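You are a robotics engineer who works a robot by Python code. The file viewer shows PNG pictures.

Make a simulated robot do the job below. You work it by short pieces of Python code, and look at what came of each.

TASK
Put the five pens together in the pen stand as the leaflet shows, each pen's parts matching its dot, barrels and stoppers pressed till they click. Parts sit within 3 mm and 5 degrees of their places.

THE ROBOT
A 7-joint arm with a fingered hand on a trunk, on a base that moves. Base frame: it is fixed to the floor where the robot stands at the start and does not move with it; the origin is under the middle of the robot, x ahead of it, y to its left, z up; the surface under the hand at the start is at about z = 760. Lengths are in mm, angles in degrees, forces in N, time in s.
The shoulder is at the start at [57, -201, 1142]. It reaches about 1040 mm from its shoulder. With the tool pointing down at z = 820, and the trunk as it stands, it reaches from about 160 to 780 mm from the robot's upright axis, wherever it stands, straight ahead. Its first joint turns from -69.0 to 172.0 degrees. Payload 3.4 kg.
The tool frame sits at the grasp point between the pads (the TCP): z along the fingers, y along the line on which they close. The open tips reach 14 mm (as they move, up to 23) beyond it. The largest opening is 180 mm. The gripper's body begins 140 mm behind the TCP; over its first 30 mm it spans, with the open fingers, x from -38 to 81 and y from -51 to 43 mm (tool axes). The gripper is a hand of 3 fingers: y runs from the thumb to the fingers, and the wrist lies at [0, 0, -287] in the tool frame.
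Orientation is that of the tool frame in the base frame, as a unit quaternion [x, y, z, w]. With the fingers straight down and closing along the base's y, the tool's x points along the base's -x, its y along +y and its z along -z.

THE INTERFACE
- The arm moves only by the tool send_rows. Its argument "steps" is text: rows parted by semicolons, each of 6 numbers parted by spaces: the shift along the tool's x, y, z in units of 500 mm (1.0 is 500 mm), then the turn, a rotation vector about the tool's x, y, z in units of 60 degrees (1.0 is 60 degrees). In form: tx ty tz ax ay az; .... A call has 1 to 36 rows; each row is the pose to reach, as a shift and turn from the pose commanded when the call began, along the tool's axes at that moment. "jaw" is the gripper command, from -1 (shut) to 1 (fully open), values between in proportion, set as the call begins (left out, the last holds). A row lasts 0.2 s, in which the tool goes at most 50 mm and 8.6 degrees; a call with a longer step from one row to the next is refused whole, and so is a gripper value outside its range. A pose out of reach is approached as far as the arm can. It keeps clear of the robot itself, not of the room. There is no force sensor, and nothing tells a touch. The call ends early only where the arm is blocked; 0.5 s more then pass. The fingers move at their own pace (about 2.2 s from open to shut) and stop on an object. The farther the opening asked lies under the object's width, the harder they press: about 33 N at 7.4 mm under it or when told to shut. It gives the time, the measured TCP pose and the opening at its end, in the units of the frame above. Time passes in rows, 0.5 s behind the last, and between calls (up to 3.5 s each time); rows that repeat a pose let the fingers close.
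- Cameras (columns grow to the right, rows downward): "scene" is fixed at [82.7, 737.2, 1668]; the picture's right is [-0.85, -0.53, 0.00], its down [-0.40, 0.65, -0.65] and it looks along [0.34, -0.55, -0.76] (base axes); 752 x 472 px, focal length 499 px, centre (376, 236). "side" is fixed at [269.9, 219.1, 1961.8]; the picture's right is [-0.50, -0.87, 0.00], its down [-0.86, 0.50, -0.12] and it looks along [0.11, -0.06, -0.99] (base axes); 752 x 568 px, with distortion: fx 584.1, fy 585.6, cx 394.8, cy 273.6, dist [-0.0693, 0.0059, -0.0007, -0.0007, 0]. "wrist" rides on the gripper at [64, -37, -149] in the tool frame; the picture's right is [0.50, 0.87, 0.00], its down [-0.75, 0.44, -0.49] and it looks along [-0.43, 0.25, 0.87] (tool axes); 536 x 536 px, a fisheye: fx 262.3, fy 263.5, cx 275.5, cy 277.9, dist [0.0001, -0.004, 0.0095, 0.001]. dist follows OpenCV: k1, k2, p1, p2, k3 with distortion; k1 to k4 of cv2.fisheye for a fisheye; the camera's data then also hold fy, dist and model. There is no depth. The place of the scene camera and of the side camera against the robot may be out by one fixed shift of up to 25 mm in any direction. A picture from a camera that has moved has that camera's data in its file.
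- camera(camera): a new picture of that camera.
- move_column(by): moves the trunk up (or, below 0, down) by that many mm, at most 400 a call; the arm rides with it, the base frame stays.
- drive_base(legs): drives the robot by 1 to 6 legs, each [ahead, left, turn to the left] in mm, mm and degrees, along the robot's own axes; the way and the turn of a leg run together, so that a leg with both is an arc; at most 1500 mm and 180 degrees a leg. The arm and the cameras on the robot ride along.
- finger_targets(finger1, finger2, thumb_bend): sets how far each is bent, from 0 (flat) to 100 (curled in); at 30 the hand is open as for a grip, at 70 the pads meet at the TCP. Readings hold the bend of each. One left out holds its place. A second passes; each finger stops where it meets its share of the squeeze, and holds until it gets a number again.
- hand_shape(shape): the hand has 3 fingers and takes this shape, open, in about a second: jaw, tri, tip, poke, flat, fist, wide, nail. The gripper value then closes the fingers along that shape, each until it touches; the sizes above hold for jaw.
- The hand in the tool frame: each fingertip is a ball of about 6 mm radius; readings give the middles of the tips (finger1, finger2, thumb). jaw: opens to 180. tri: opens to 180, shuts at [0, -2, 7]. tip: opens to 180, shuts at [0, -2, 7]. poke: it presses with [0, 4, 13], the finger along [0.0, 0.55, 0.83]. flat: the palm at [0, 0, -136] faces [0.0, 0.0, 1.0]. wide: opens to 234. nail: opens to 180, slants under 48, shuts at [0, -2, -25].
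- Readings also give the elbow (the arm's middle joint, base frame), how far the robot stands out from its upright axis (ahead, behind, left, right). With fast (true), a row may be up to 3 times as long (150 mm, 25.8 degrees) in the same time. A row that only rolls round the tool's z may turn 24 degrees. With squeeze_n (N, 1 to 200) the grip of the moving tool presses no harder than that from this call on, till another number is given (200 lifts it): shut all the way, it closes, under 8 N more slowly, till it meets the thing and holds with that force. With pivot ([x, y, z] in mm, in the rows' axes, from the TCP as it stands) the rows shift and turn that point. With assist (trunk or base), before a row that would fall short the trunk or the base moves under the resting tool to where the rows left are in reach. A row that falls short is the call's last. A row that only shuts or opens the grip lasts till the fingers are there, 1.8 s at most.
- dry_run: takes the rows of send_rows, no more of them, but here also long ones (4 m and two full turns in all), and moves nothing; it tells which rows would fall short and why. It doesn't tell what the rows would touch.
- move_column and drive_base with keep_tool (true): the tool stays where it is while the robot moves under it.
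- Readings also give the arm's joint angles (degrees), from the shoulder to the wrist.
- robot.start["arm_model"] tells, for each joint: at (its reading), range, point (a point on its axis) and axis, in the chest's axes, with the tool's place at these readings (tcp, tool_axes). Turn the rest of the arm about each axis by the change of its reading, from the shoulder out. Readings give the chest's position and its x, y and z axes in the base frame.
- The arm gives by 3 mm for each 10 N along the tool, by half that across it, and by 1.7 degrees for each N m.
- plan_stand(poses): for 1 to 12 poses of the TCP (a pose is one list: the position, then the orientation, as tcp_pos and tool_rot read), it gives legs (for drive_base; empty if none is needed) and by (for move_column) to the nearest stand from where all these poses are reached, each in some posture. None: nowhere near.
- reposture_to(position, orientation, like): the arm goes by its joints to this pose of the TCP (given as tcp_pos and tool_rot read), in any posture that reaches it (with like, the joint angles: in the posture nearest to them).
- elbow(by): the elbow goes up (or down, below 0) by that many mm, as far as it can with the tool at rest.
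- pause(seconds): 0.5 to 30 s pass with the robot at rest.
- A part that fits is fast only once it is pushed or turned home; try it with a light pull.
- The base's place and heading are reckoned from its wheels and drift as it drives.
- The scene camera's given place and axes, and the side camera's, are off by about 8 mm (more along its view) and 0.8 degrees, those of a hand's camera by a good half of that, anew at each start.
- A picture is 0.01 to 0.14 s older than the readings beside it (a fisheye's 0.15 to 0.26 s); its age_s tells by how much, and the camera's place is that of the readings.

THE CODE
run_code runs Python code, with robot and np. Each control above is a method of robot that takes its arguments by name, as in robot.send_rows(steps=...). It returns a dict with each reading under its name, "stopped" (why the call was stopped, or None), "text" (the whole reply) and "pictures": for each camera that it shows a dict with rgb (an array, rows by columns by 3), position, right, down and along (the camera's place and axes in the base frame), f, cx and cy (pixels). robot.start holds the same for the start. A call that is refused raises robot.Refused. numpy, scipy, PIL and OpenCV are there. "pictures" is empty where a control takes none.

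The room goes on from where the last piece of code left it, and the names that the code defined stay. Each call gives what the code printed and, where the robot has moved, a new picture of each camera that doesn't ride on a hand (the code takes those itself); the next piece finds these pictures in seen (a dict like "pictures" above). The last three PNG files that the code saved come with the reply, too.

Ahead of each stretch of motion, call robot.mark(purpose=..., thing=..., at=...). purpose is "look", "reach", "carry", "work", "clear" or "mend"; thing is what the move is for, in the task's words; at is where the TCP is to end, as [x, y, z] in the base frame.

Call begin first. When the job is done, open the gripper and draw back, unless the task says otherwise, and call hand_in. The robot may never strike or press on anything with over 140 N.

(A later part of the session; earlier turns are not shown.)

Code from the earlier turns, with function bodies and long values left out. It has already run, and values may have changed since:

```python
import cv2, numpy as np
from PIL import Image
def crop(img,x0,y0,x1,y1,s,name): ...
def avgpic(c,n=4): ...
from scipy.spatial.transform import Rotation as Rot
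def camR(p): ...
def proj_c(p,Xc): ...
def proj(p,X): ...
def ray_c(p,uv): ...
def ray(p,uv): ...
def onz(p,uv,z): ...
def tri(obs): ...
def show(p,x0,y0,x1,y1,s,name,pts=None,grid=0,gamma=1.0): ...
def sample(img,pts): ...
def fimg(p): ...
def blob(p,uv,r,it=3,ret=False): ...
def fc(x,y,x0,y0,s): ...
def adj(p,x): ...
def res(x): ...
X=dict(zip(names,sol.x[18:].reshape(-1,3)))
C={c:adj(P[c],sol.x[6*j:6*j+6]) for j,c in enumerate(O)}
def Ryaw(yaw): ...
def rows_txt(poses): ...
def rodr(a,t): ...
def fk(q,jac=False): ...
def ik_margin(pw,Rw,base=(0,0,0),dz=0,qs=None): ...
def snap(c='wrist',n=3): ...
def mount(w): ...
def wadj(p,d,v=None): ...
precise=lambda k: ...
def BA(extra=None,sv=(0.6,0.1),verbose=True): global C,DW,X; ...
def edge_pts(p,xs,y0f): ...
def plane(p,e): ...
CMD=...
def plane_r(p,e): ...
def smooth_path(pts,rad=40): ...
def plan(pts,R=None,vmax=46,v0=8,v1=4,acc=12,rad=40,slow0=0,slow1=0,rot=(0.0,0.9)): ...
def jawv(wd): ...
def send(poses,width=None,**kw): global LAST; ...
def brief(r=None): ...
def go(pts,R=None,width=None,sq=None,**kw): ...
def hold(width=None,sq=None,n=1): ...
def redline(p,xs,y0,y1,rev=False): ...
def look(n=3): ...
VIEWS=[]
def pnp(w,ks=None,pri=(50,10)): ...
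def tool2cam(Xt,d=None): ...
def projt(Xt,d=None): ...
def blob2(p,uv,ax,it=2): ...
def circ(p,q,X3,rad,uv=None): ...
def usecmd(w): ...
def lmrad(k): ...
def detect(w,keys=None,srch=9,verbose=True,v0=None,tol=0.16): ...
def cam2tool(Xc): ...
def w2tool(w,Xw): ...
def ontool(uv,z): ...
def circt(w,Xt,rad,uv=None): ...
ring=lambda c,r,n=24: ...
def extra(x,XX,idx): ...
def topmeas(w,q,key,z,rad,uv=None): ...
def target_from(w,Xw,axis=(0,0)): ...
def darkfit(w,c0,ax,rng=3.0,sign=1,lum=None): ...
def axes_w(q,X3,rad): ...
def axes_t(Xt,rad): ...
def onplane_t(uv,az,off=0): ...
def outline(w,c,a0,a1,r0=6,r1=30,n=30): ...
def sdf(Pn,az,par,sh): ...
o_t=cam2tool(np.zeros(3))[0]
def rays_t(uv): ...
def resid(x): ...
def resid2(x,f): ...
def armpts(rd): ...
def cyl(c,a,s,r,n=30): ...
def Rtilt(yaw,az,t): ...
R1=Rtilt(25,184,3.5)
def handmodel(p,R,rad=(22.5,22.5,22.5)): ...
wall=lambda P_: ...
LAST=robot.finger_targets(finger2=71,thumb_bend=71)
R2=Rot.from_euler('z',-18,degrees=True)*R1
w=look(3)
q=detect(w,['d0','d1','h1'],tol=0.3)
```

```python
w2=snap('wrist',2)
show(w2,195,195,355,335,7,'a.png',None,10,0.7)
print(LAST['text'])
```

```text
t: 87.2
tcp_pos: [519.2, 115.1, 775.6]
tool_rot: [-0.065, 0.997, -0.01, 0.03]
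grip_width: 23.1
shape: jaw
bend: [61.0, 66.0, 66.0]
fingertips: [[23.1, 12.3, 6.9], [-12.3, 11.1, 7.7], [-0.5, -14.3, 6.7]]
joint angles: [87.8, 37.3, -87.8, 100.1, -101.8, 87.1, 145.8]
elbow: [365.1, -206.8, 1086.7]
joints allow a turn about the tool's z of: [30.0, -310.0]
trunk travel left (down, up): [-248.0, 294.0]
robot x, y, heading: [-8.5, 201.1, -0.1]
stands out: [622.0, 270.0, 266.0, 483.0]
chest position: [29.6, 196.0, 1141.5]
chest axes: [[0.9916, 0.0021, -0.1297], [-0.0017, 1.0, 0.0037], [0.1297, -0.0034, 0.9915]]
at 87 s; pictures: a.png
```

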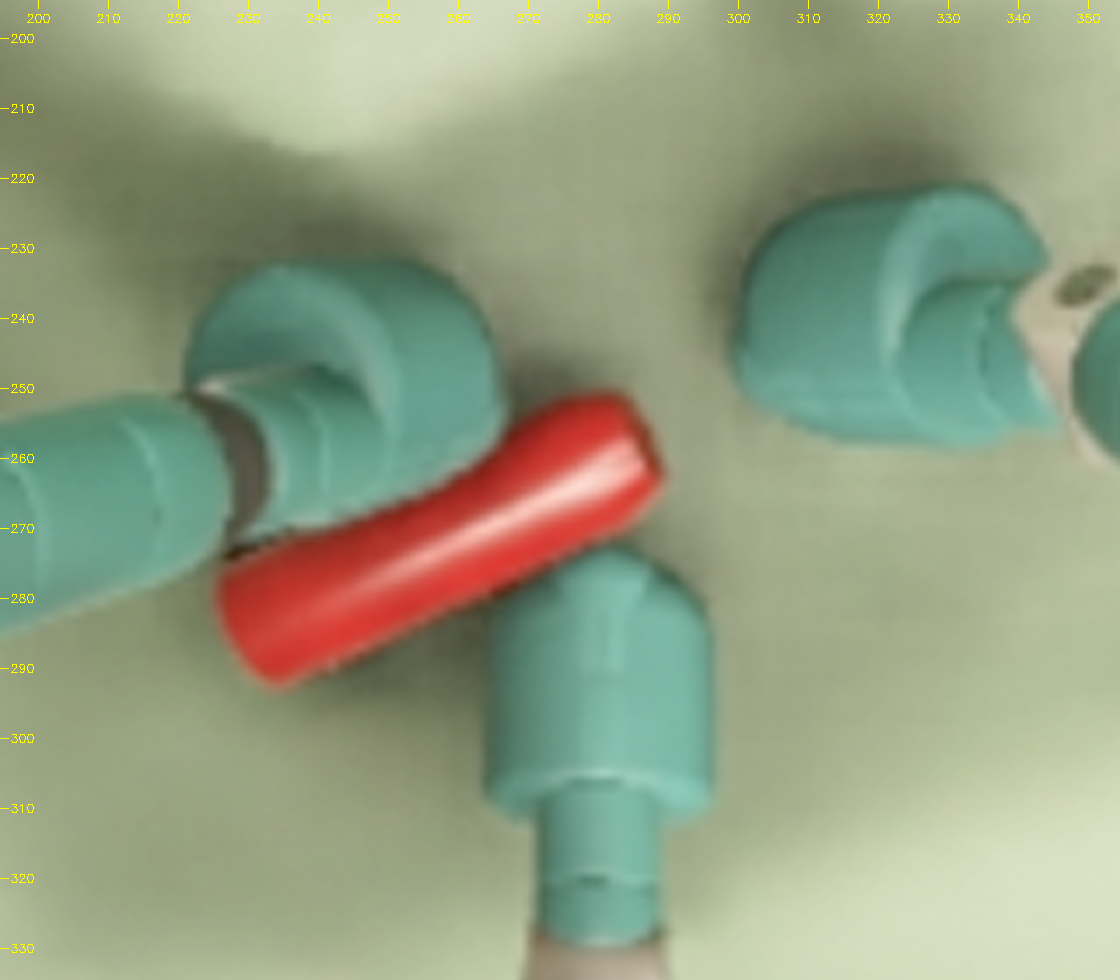

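```python
q=wadj(w,DW,w['v'])
ends=onz(q,[[286,256.8],[229.3,285.0]],765); print(ends,np.linalg.norm(ends[1]-ends[0]))
u=(ends[1]-ends[0]); u/=np.linalg.norm(u); azu=np.degrees(np.arctan2(u[1],u[0])); print(azu)
Y3=azu+180-90; R3=Ryaw(Y3); T3=ends[1]-2*u-[-1.3,0.5,0]; print(Y3,T3)
robot.mark(purpose='mend',thing='red cap',at=[T3[0],T3[1],773])
p=CMD['p']
ps=[(p.copy(),CMD['R'])]*2+plan([[p[0],p[1],806],[T3[0],T3[1],810],[T3[0],T3[1],797]],R3,rad=[14,10],vmax=12,v0=5,v1=3,acc=4,rot=(0.25,0.95))
send(ps,34); brief()
w=look(3); usecmd(w)
try: q=detect(w,['d0','d1','d2','h1'],tol=0.3)
except Exception as e: print(e); q=wadj(w,DW)
show(w,0,0,536,536,2.2,'a.png',proj(q,np.array([X[k] for k in X])),20,0.9)
show(w,215,195,375,335,7,'b.png',proj(q,ends),10,0.7)
```

```text
[[512.94 119.83 765.  ]
 [557.22 101.1  765.  ]] 48.081893816968616
-22.923433809889705
67.0765661901103 [556.68 101.38 765.  ]
t 91.5 cmd [556.68 101.38 797.  ] tcp-cmd [-0.48  0.62  2.5 ] rot [-0.   -0.    0.18] w 32.4 tips [[19.5, 11.1, 6.6], [-20.0, 12.7, 7.8], [0.3, -22.8, 6.8]] q [90.6, 36.2, -87.8, 90.4, -95.7, 88.4, 77.0]
v [-1.22  2.67  0.76  0.01  0.    0.07] used {'d0': (np.float64(-0.4), np.float64(0.29)), 'd1': (np.float64(-0.45), np.float64(0.15)), 'd2': (np.float64(-0.47), np.float64(0.12))} maxres 0.3
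at 91 s; pictures: scene, side, a.png, b.png
```

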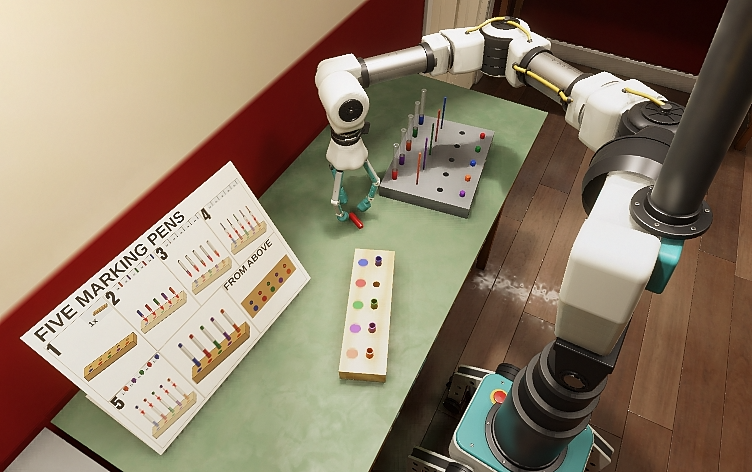

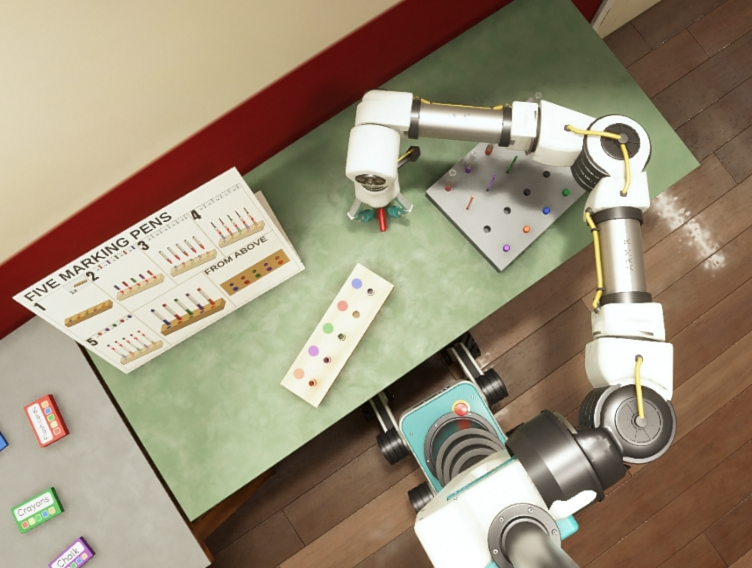

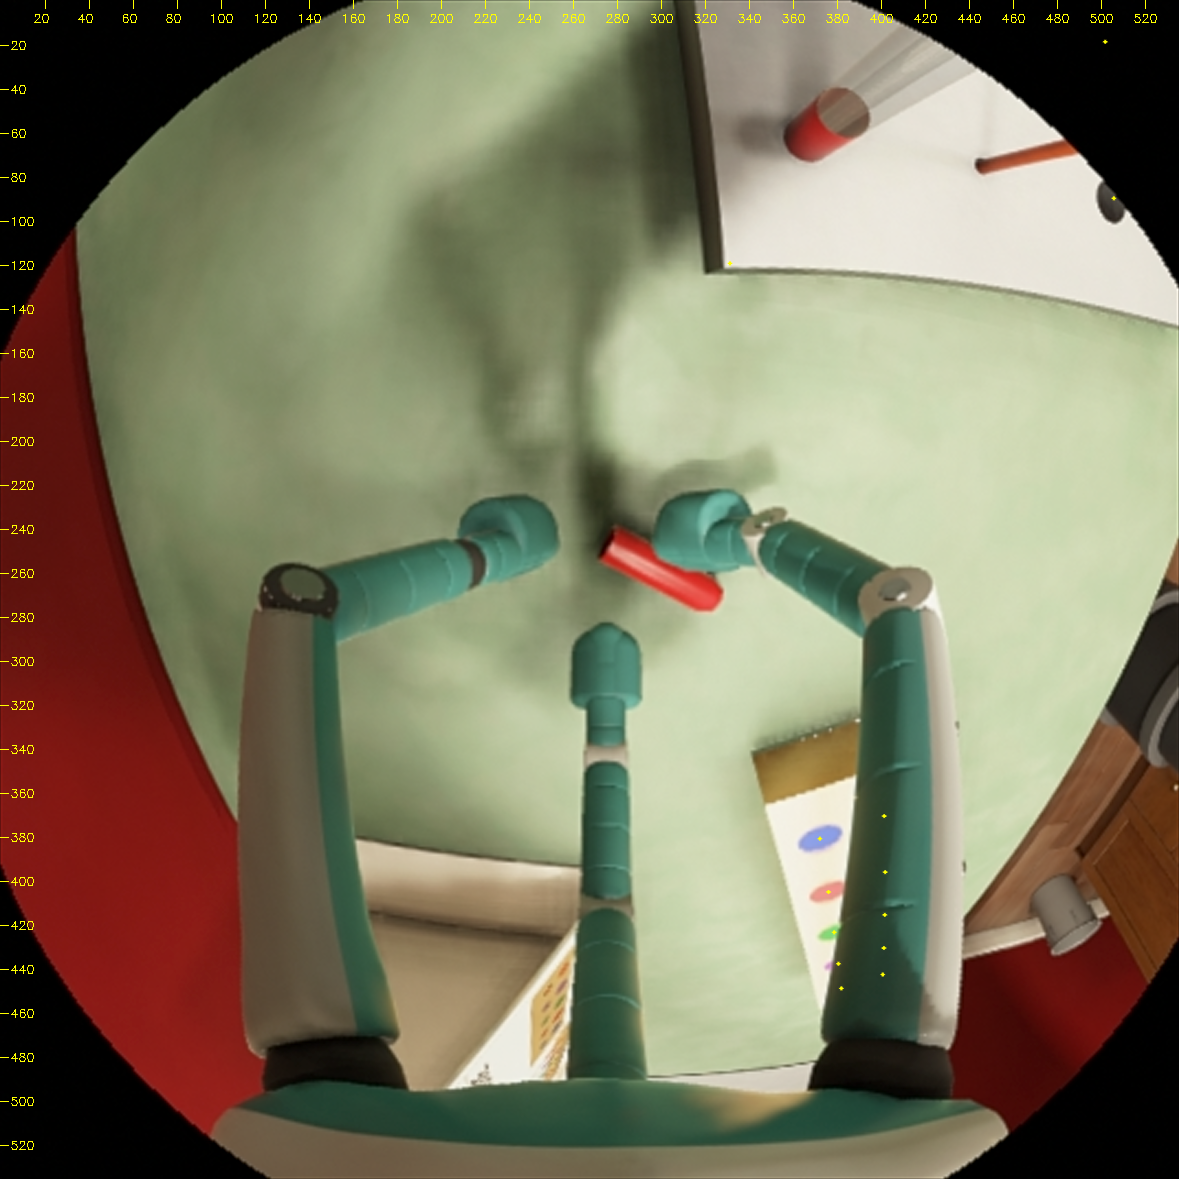

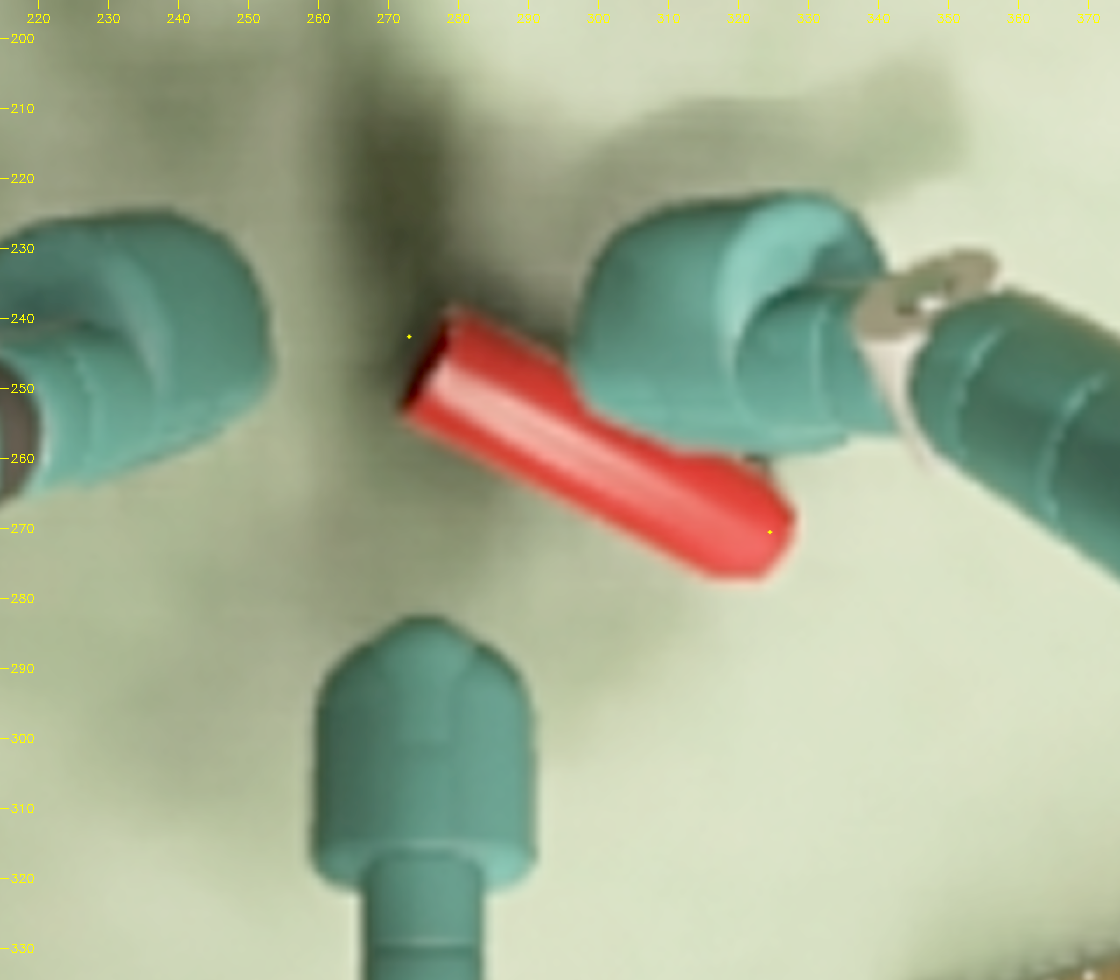

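```python
zt=CMD['p'][2]+1.0-765
et=ontool([[276,245.8],[324.5,271.5]],zt); print(et,np.linalg.norm(et[1]-et[0]))
dirt=(et[1]-et[0])/np.linalg.norm(et[1]-et[0]); pin=et[0]+9*dirt
d=CMD['R'].apply([pin[0],pin[1]-6.5,0]); T=CMD['p']+d; print(d,T)
go([[T[0],T[1],790],[T[0],T[1],773.2]],rad=4,vmax=9,v0=4,v1=3,acc=3,sq=8)
w=look(2); usecmd(w); a_=show(w,215,195,375,335,5,None,None,10,0.7)
LAST=robot.finger_targets(finger1=71,finger2=71); brief(); print(LAST['bend'])
w=look(2); usecmd(w); b_=show(w,215,195,375,335,5,None,None,10,0.7)
Image.fromarray(np.hstack([a_,b_])).save('a.png')
```

```text
[[ 0.77  0.5  33.  ]
 [ 1.13 45.83 33.  ]] 45.329314382483474
[-3.1  0.4  0. ] [553.59 101.78 797.  ]
t 92.6 cmd [553.59 101.78 773.2 ] tcp-cmd [0.41 0.52 3.  ] rot [-0.   -0.    0.08] w 32.4 tips [[19.5, 11.1, 6.6], [-20.0, 12.7, 7.8], [0.3, -22.8, 6.8]] q [88.7, 36.2, -88.6, 90.4, -97.3, 86.6, 77.3]
t 93.8 cmd [553.59 101.78 773.2 ] tcp-cmd [0.11 0.52 2.7 ] rot [-0.   -0.    0.08] w 15.4 tips [[11.7, 6.1, 7.6], [-10.3, 4.8, 8.0], [0.3, -22.8, 6.8]] q [88.6, 36.2, -88.6, 90.5, -97.3, 86.6, 77.3]
[67.0, 67.0, 63.0]
at 94 s; pictures: scene, side, a.png
```

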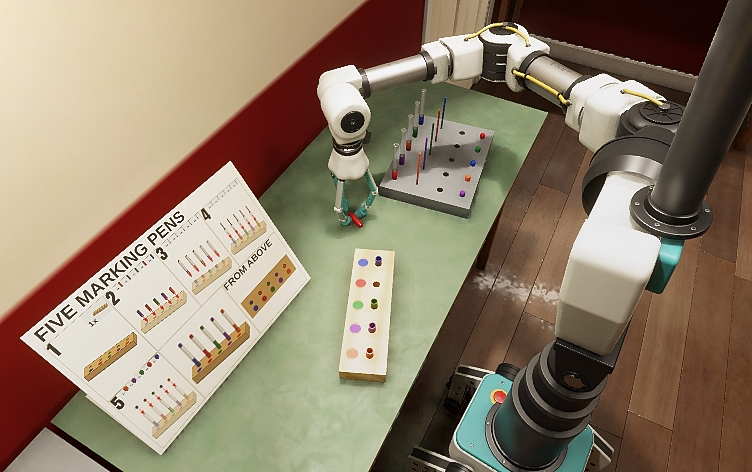

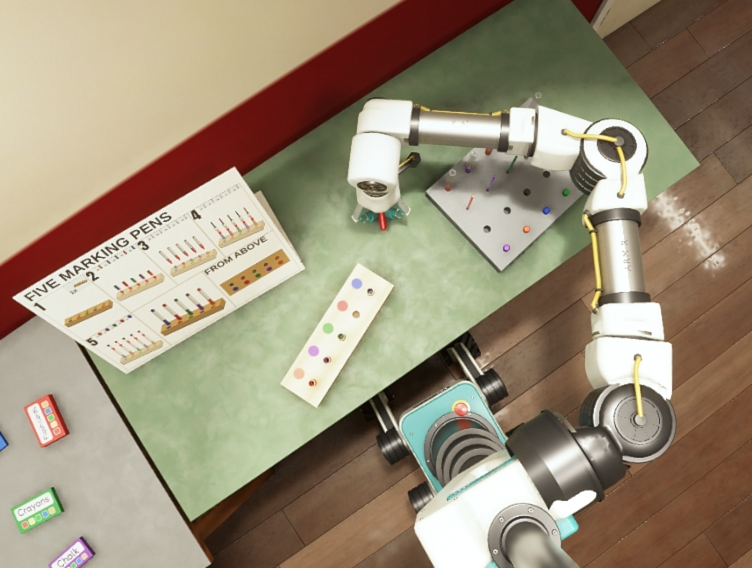

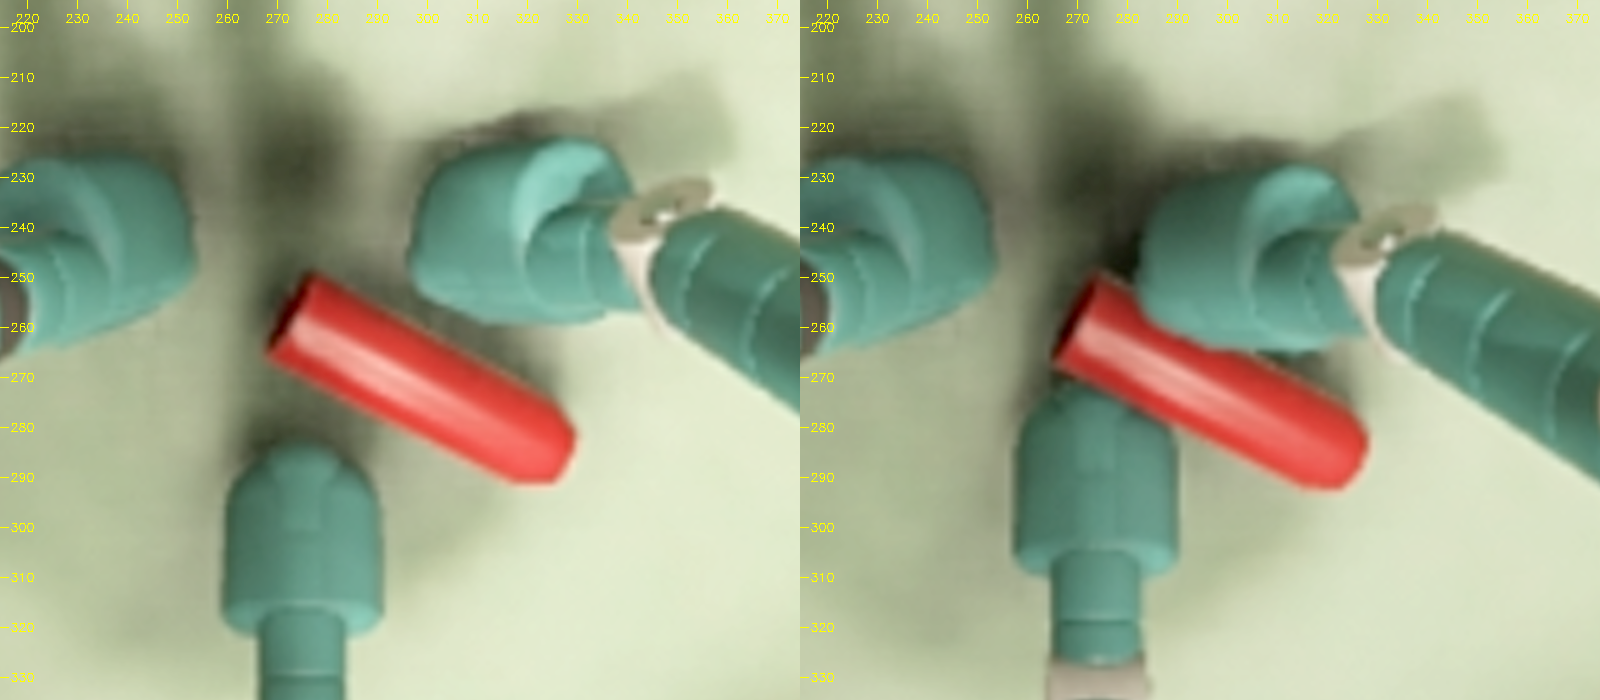

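```python
wv=[v for v in VIEWS if abs(v['rd']['t']-87.2)<0.05][0]; qv=wadj(wv,DW,wv['v'])
ZS=X['h1'][2]; rowd=(X['h4']-X['h0']); rowd/=np.linalg.norm(rowd); crs=np.array([rowd[1],-rowd[0],0]); print(rowd,crs)
def st(P_): return np.c_[(np.atleast_2d(P_)-X['h0'])@rowd,(np.atleast_2d(P_)-X['h0'])@crs]
print(st(onz(qv,[[437,310.6],[535,325.6],[460.5,183.7],[428.5,264.5],[535,221.7]],ZS)))
wv=[v for v in VIEWS if abs(v['rd']['t']-16.9)<0.05][0]; qv=wadj(wv,DW,wv['v'])
print(st(onz(qv,np.array([[523,163],[326,311],[866,772],[705,845]])/2.4-0.5,ZS)))
PIN=np.array([0,5.0,8.0]); azB=np.degrees(np.arctan2(-crs[1],-crs[0]))%360; print(azB)
def hinge_pose(al,be,H,FACE,gap=0,along=62):
    a_=np.radians(al); D=max(37*np.cos(a_)+5*np.sin(a_),31*np.cos(a_)+7*np.sin(a_))+gap
    pin=X['h0']+rowd*along+crs*(FACE+D); pin[2]=758+H
    R=Rtilt(azB-90,azB,be); return pin-R.apply(PIN)-np.array([-1.3,1.0,1.2]),R
p0,Ra=hinge_pose(45,45,48,48,8); print(p0)
p=CMD['p']
ps=plan([[p[0],p[1],835],p0+crs*40+[0,0,30],p0],Ra,rad=[30,30],vmax=26,v0=4,v1=3,acc=6,rot=(0.15,0.9))
arc=[hinge_pose(45+45*k/8,45-45*k/8,48+10*np.sin(np.pi/2*k/8),48) for k in range(9)]
print(len(ps),robot.dry_run(steps=rows_txt(ps+arc))['text'])
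print(ik_margin(p0,Ra.as_matrix(),(-13,198,0),0,LAST['joint angles']))
```

```text
[-0.46  0.89  0.  ] [0.89 0.46 0.  ]
[[-10.7   52.63]
 [134.43  53.6 ]
 [-36.26 -33.04]
 [-36.75  20.01]
 [ 44.2  -32.89]]
[[-36.09 -32.6 ]
 [-35.85  52.59]
 [242.75 -32.62]
 [244.84  52.15]]
207.56108353009517
[460.91 298.57 813.99]
17 every row is in reach
fingertips at the last pose, as now bent (base frame): [[439.0, 274.0, 817.0], [428.0, 295.0, 817.0], [458.0, 298.0, 818.0]]
(np.float64(13.67747531709432), array([  98.38,   19.64, -105.1 ,  130.32, -144.81,   77.29,   94.25]), array([ 417.14, -103.52, 1142.15]))
at 94 s; pictures: scene, side
```

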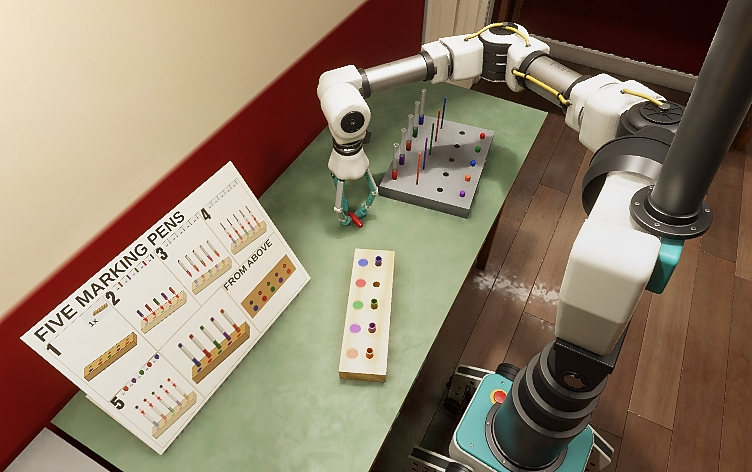

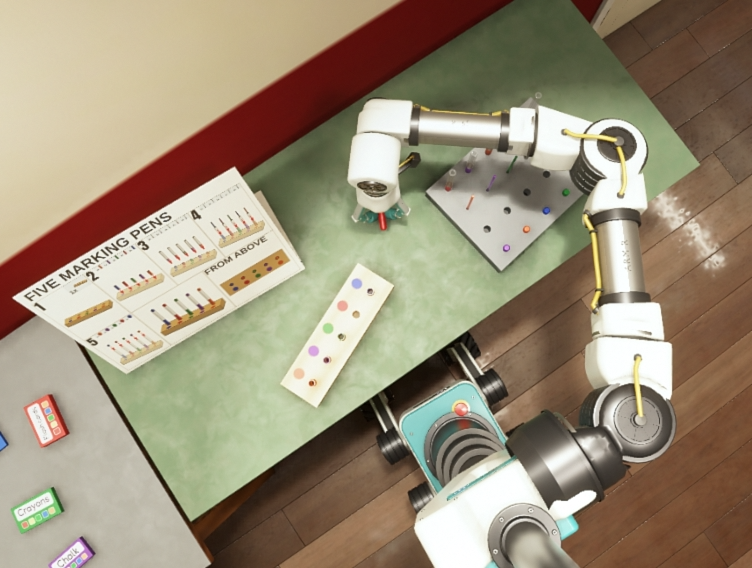

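```python
FACE=52.6
p0,Ra=hinge_pose(45,45,49,FACE,6,56); p=CMD['p']
robot.mark(purpose='mend',thing='red cap',at=list(map(float,p0)))
go([[p[0],p[1],840],p0+crs*20+[0,0,40],p0],Ra,rad=[35,35],vmax=26,v0=4,v1=3,acc=5,rot=(0.15,0.85))
w=look(3); usecmd(w)
try: q=detect(w,['d0','d1','d2','d3','d4','h1'],tol=0.3)
except Exception as e: print(e); q=wadj(w,DW)
show(w,0,0,536,536,2.2,'a.png',proj(q,np.array([X[k] for k in X])),20,0.9)
show(w,215,195,375,335,7,'b.png',None,10,0.8)
SC=snap('scene',2); show(SC,310,220,430,330,9,'c.png',None,10,0.8)
```

```text
t 98.1 cmd [465.99 294.46 814.99] tcp-cmd [-1.79  0.34  2.31] rot [0.06 0.14 0.03] w 15.3 tips [[10.8, 5.2, 7.9], [-12.3, 6.0, 7.8], [0.3, -22.8, 6.8]] q [91.5, 23.5, -97.7, 131.4, -145.7, 80.9, 86.5]
v [ 0.5   1.7   1.24 -0.04 -0.02  0.01] used {'d1': (np.float64(0.55), np.float64(0.16)), 'd2': (np.float64(0.37), np.float64(0.22)), 'd4': (np.float64(0.25), np.float64(0.19))} maxres 0.1
at 98 s; pictures: scene, side, a.png, b.png, c.png
```

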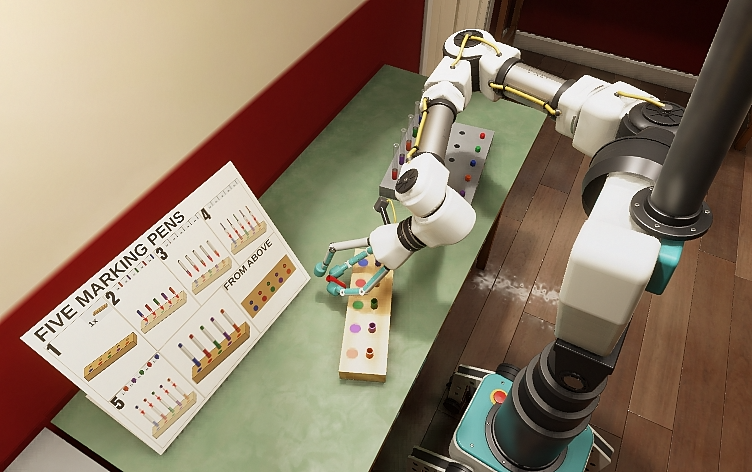

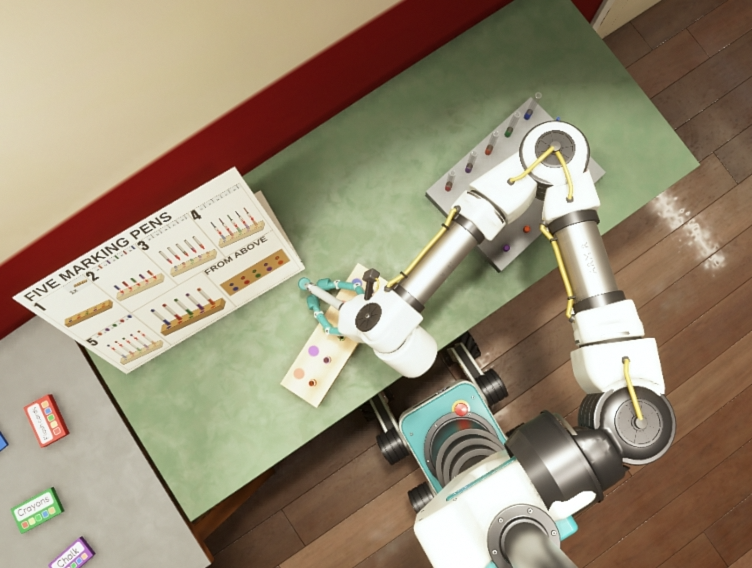

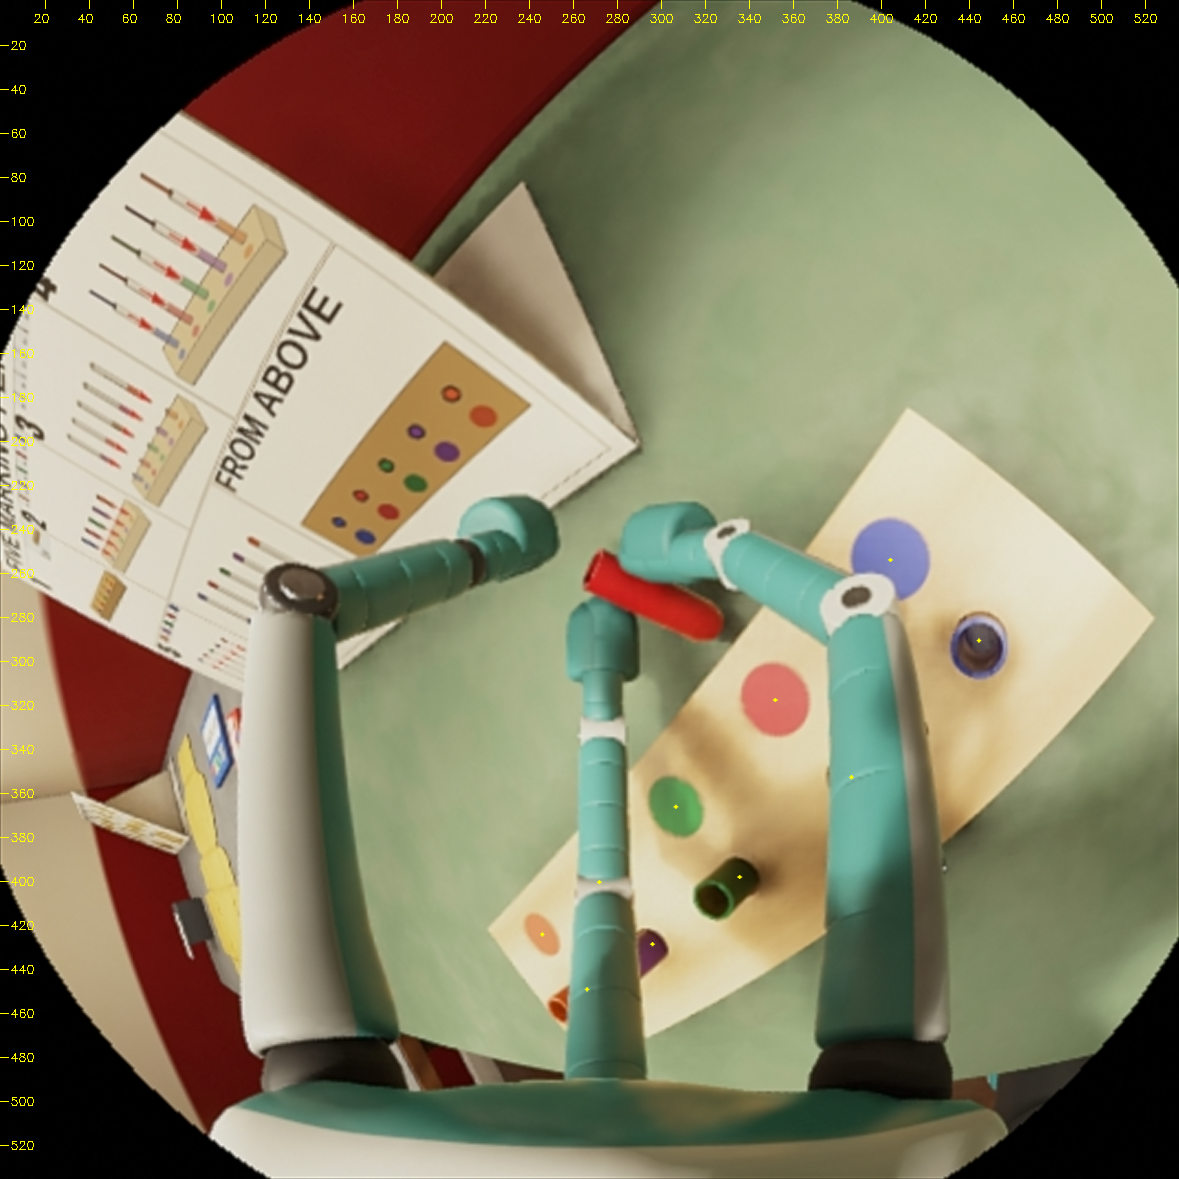

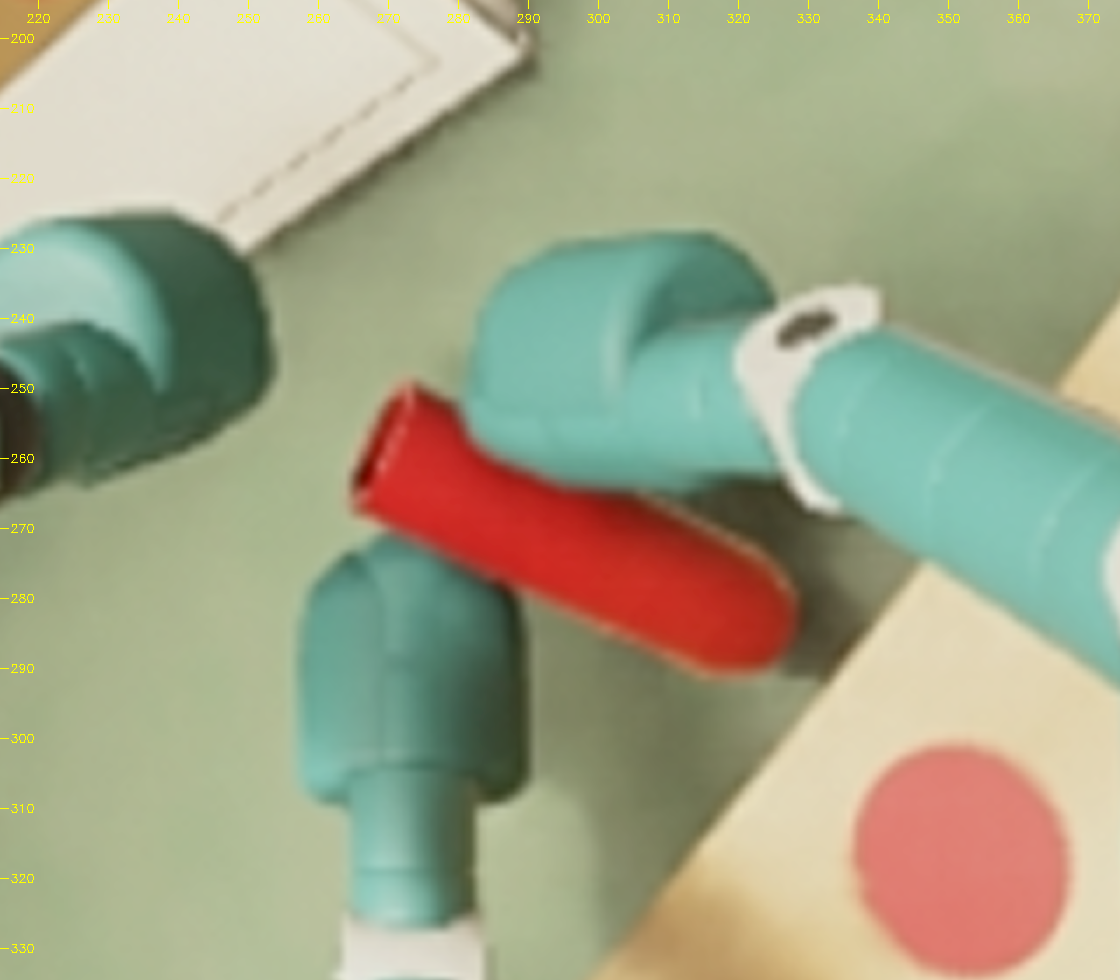

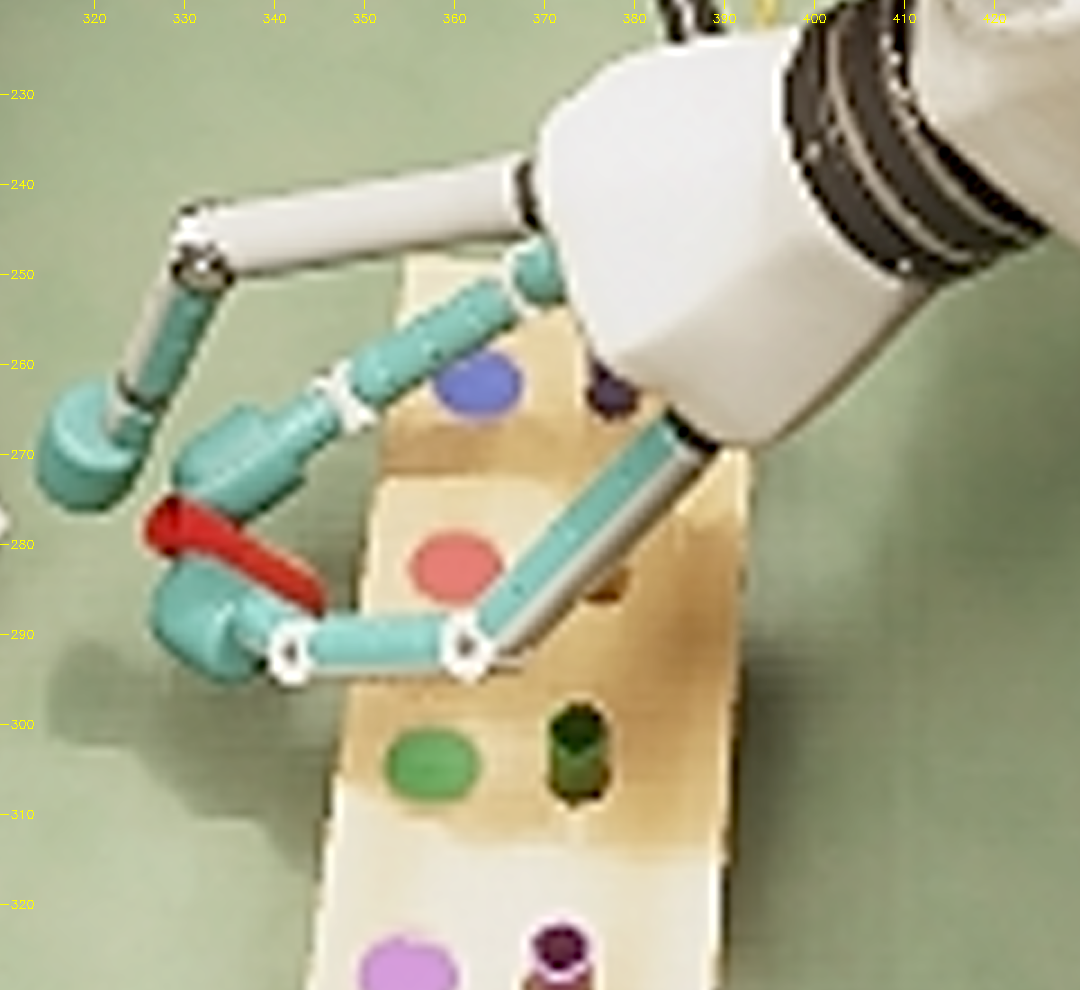

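```python
robot.mark(purpose='mend',thing='red cap',at=list(map(float,hinge_pose(90,0,58,FACE,0,56)[0])))
def arcp(u,gap=-1.2): return hinge_pose(45+45*u,45-45*u,49+9*np.sin(np.pi/2*u),FACE,gap,56)
ps=[arcp(0,3),arcp(0,0)]+[arcp(u_) for u_ in np.arange(1,7)/14]
send(ps); brief()
w=look(3); usecmd(w)
try: q=detect(w,['d0','d1','d2','d3','d4','h1'],tol=0.3)
except Exception as e: print(e); q=wadj(w,DW)
show(w,215,195,375,335,7,'b.png',None,10,0.8)
SC=snap('scene',2); show(SC,310,220,430,330,9,'c.png',proj(C['scene'],np.array([X[f'd{i}'] for i in range(5)])),10,0.8)
```

```text
t 100.2 cmd [454.3  288.36 820.79] tcp-cmd [-1.9  -0.16  1.51] rot [0.   0.29 0.08] w 15.3 tips [[10.8, 5.2, 7.9], [-12.4, 4.6, 8.0], [0.3, -22.8, 6.8]] q [95.8, 21.7, -93.4, 119.1, -117.4, 79.1, 72.9]
v [ 0.72  1.84  0.92 -0.05 -0.03  0.02] used {'d0': (np.float64(0.56), np.float64(0.17)), 'd1': (np.float64(0.52), np.float64(0.25)), 'd2': (np.float64(0.37), np.float64(0.14)), 'd4': (np.float64(0.22), np.float64(0.18))} maxres 0.1
at 100 s; pictures: scene, side, b.png, c.png
```

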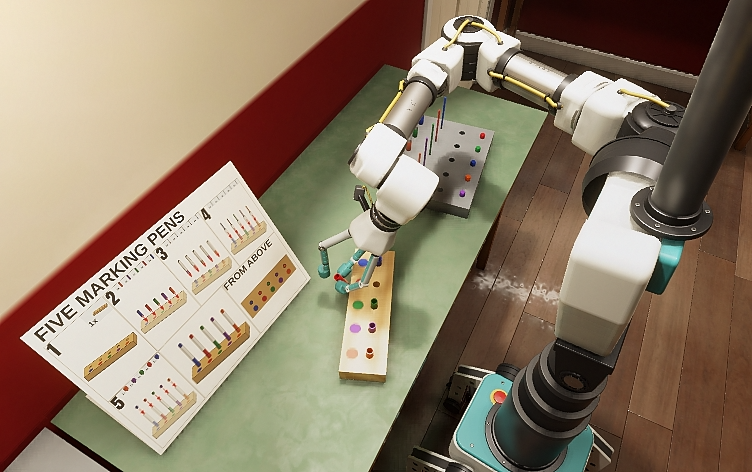

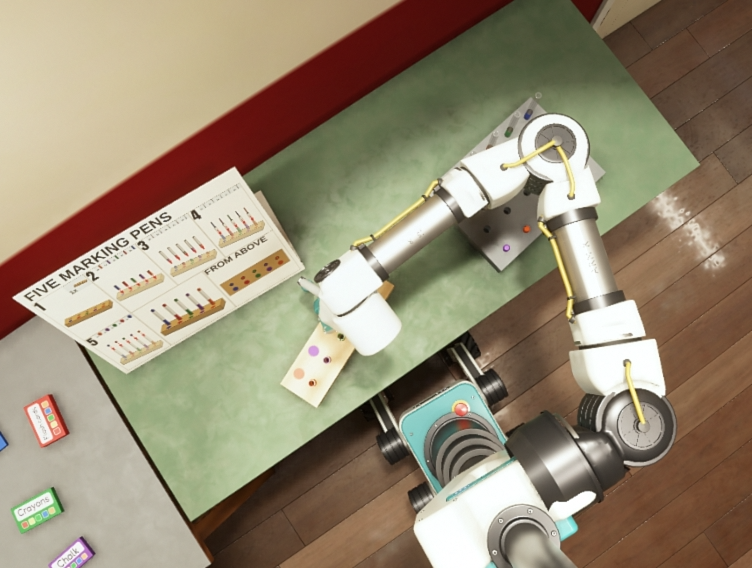

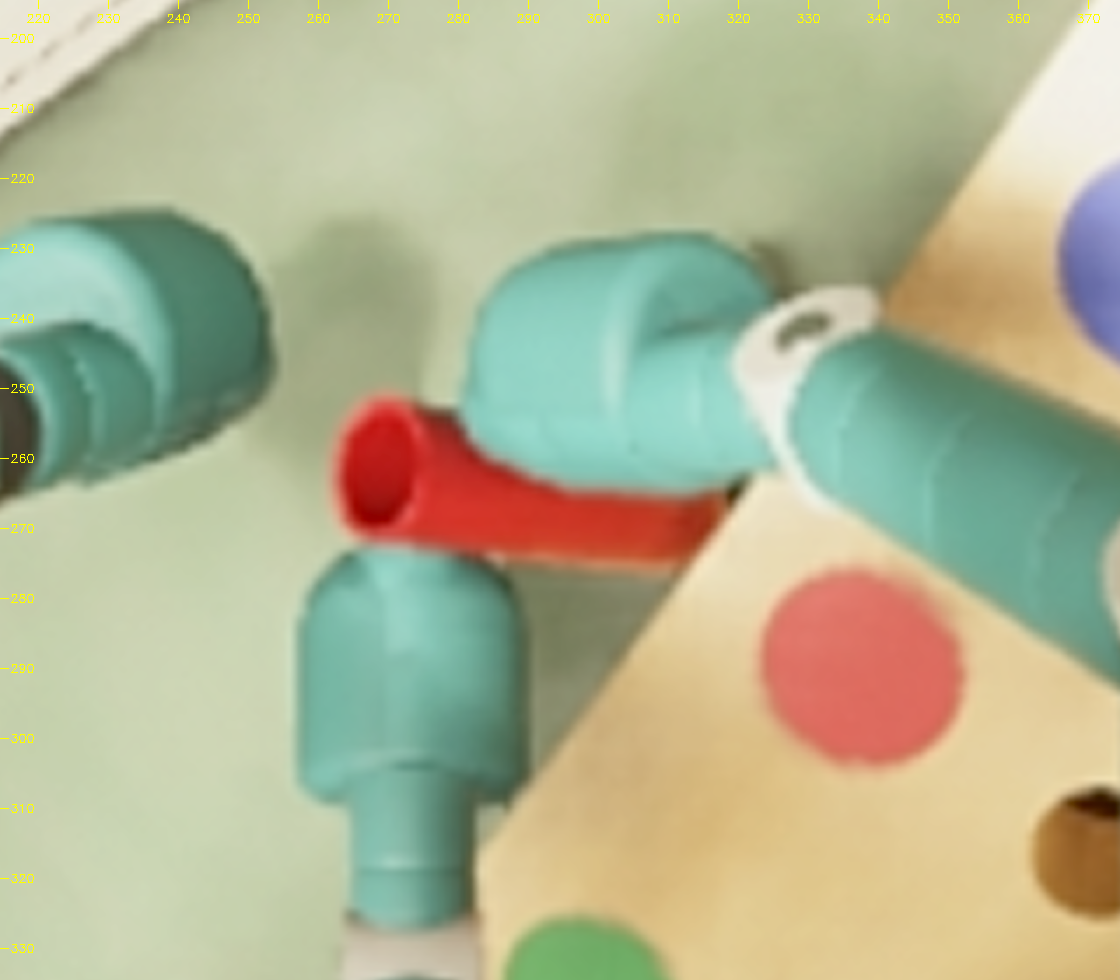

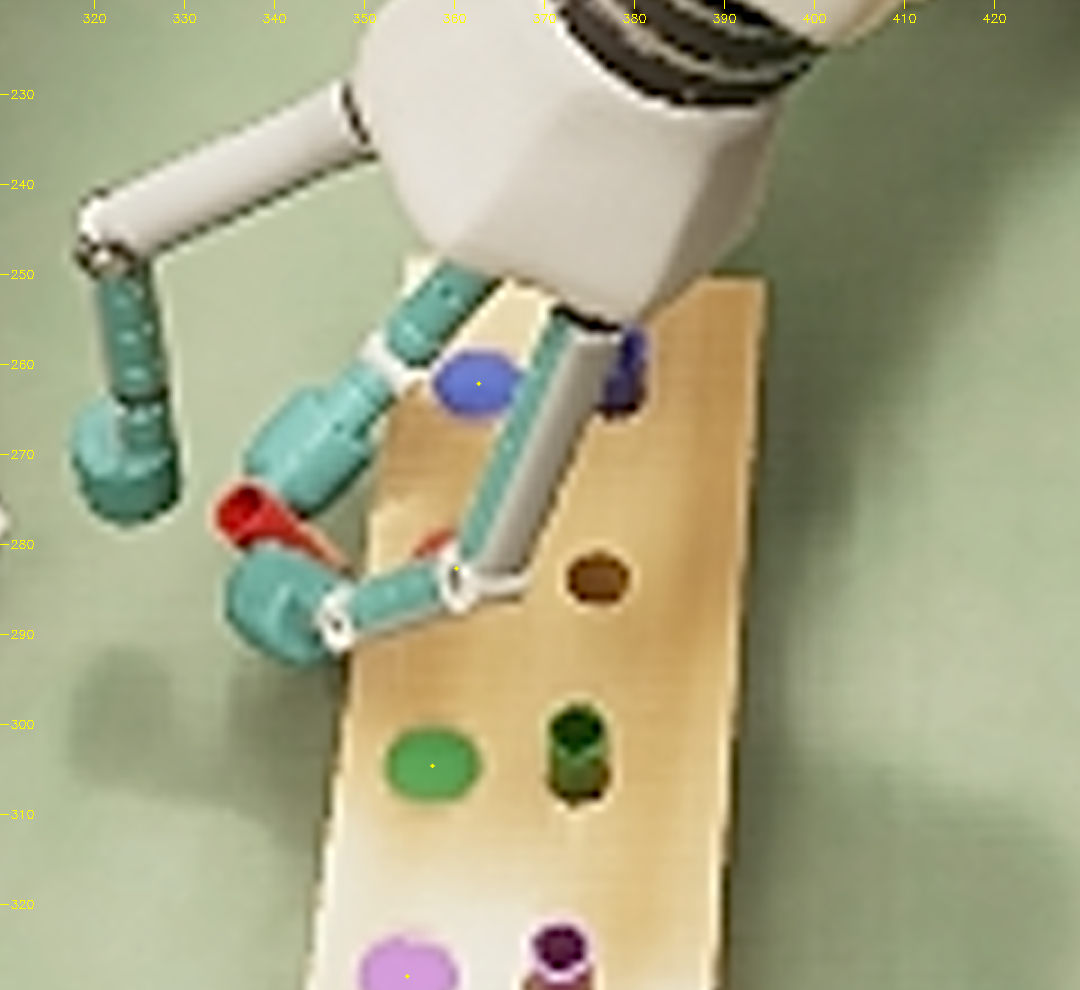

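```python
e0=ontool([[270,259.3],[324.3,286.5]],9.2); print(e0)
def onx(uv,x):
    d=rays_t(uv); return o_t+d*((x-o_t[0])/d[:,0])[:,None]
x0=e0[0,0]; print(onx([[269.3,258.8],[268.5,260.8],[300,266.7]],x0))
ps=[arcp(u_,-1.2-2.0*(u_-6/14)/(8/14)) for u_ in np.arange(7,15)/14]
send(ps); brief()
w=look(3); usecmd(w)
try: q=detect(w,['d0','d1','d2','d3','d4','h1'],tol=0.3)
except Exception as e: print(e); q=wadj(w,DW)
show(w,215,195,375,335,7,'b.png',None,10,0.8)
SC=snap('scene',2); show(SC,310,220,430,330,9,'c.png',proj(C['scene'],np.array([X[f'd{i}'] for i in range(5)])),10,0.8)
```

```text
[[-1.3  -3.13  9.2 ]
 [-0.58 42.05  9.2 ]]
[[-1.3  -3.69  9.42]
 [-1.3  -4.22  5.76]
 [-1.3  22.57 22.99]]
t 102.3 cmd [444.03 282.99 822.8 ] tcp-cmd [-1.03  0.01  3.  ] rot [ 0.2  -0.12  0.08] w 14.9 tips [[10.8, 5.2, 7.9], [-11.1, 5.2, 7.7], [0.3, -22.8, 6.8]] q [95.1, 15.3, -91.5, 97.4, -92.5, 88.2, 54.6]
v [ 1.85  2.19  0.06  0.05 -0.01  0.34] used {'d3': (np.float64(0.35), np.float64(0.15)), 'd4': (np.float64(0.06), np.float64(0.13)), 'h1': (np.float64(-0.01), np.float64(0.14))} maxres 0.3
at 102 s; pictures: scene, side, b.png, c.png
```

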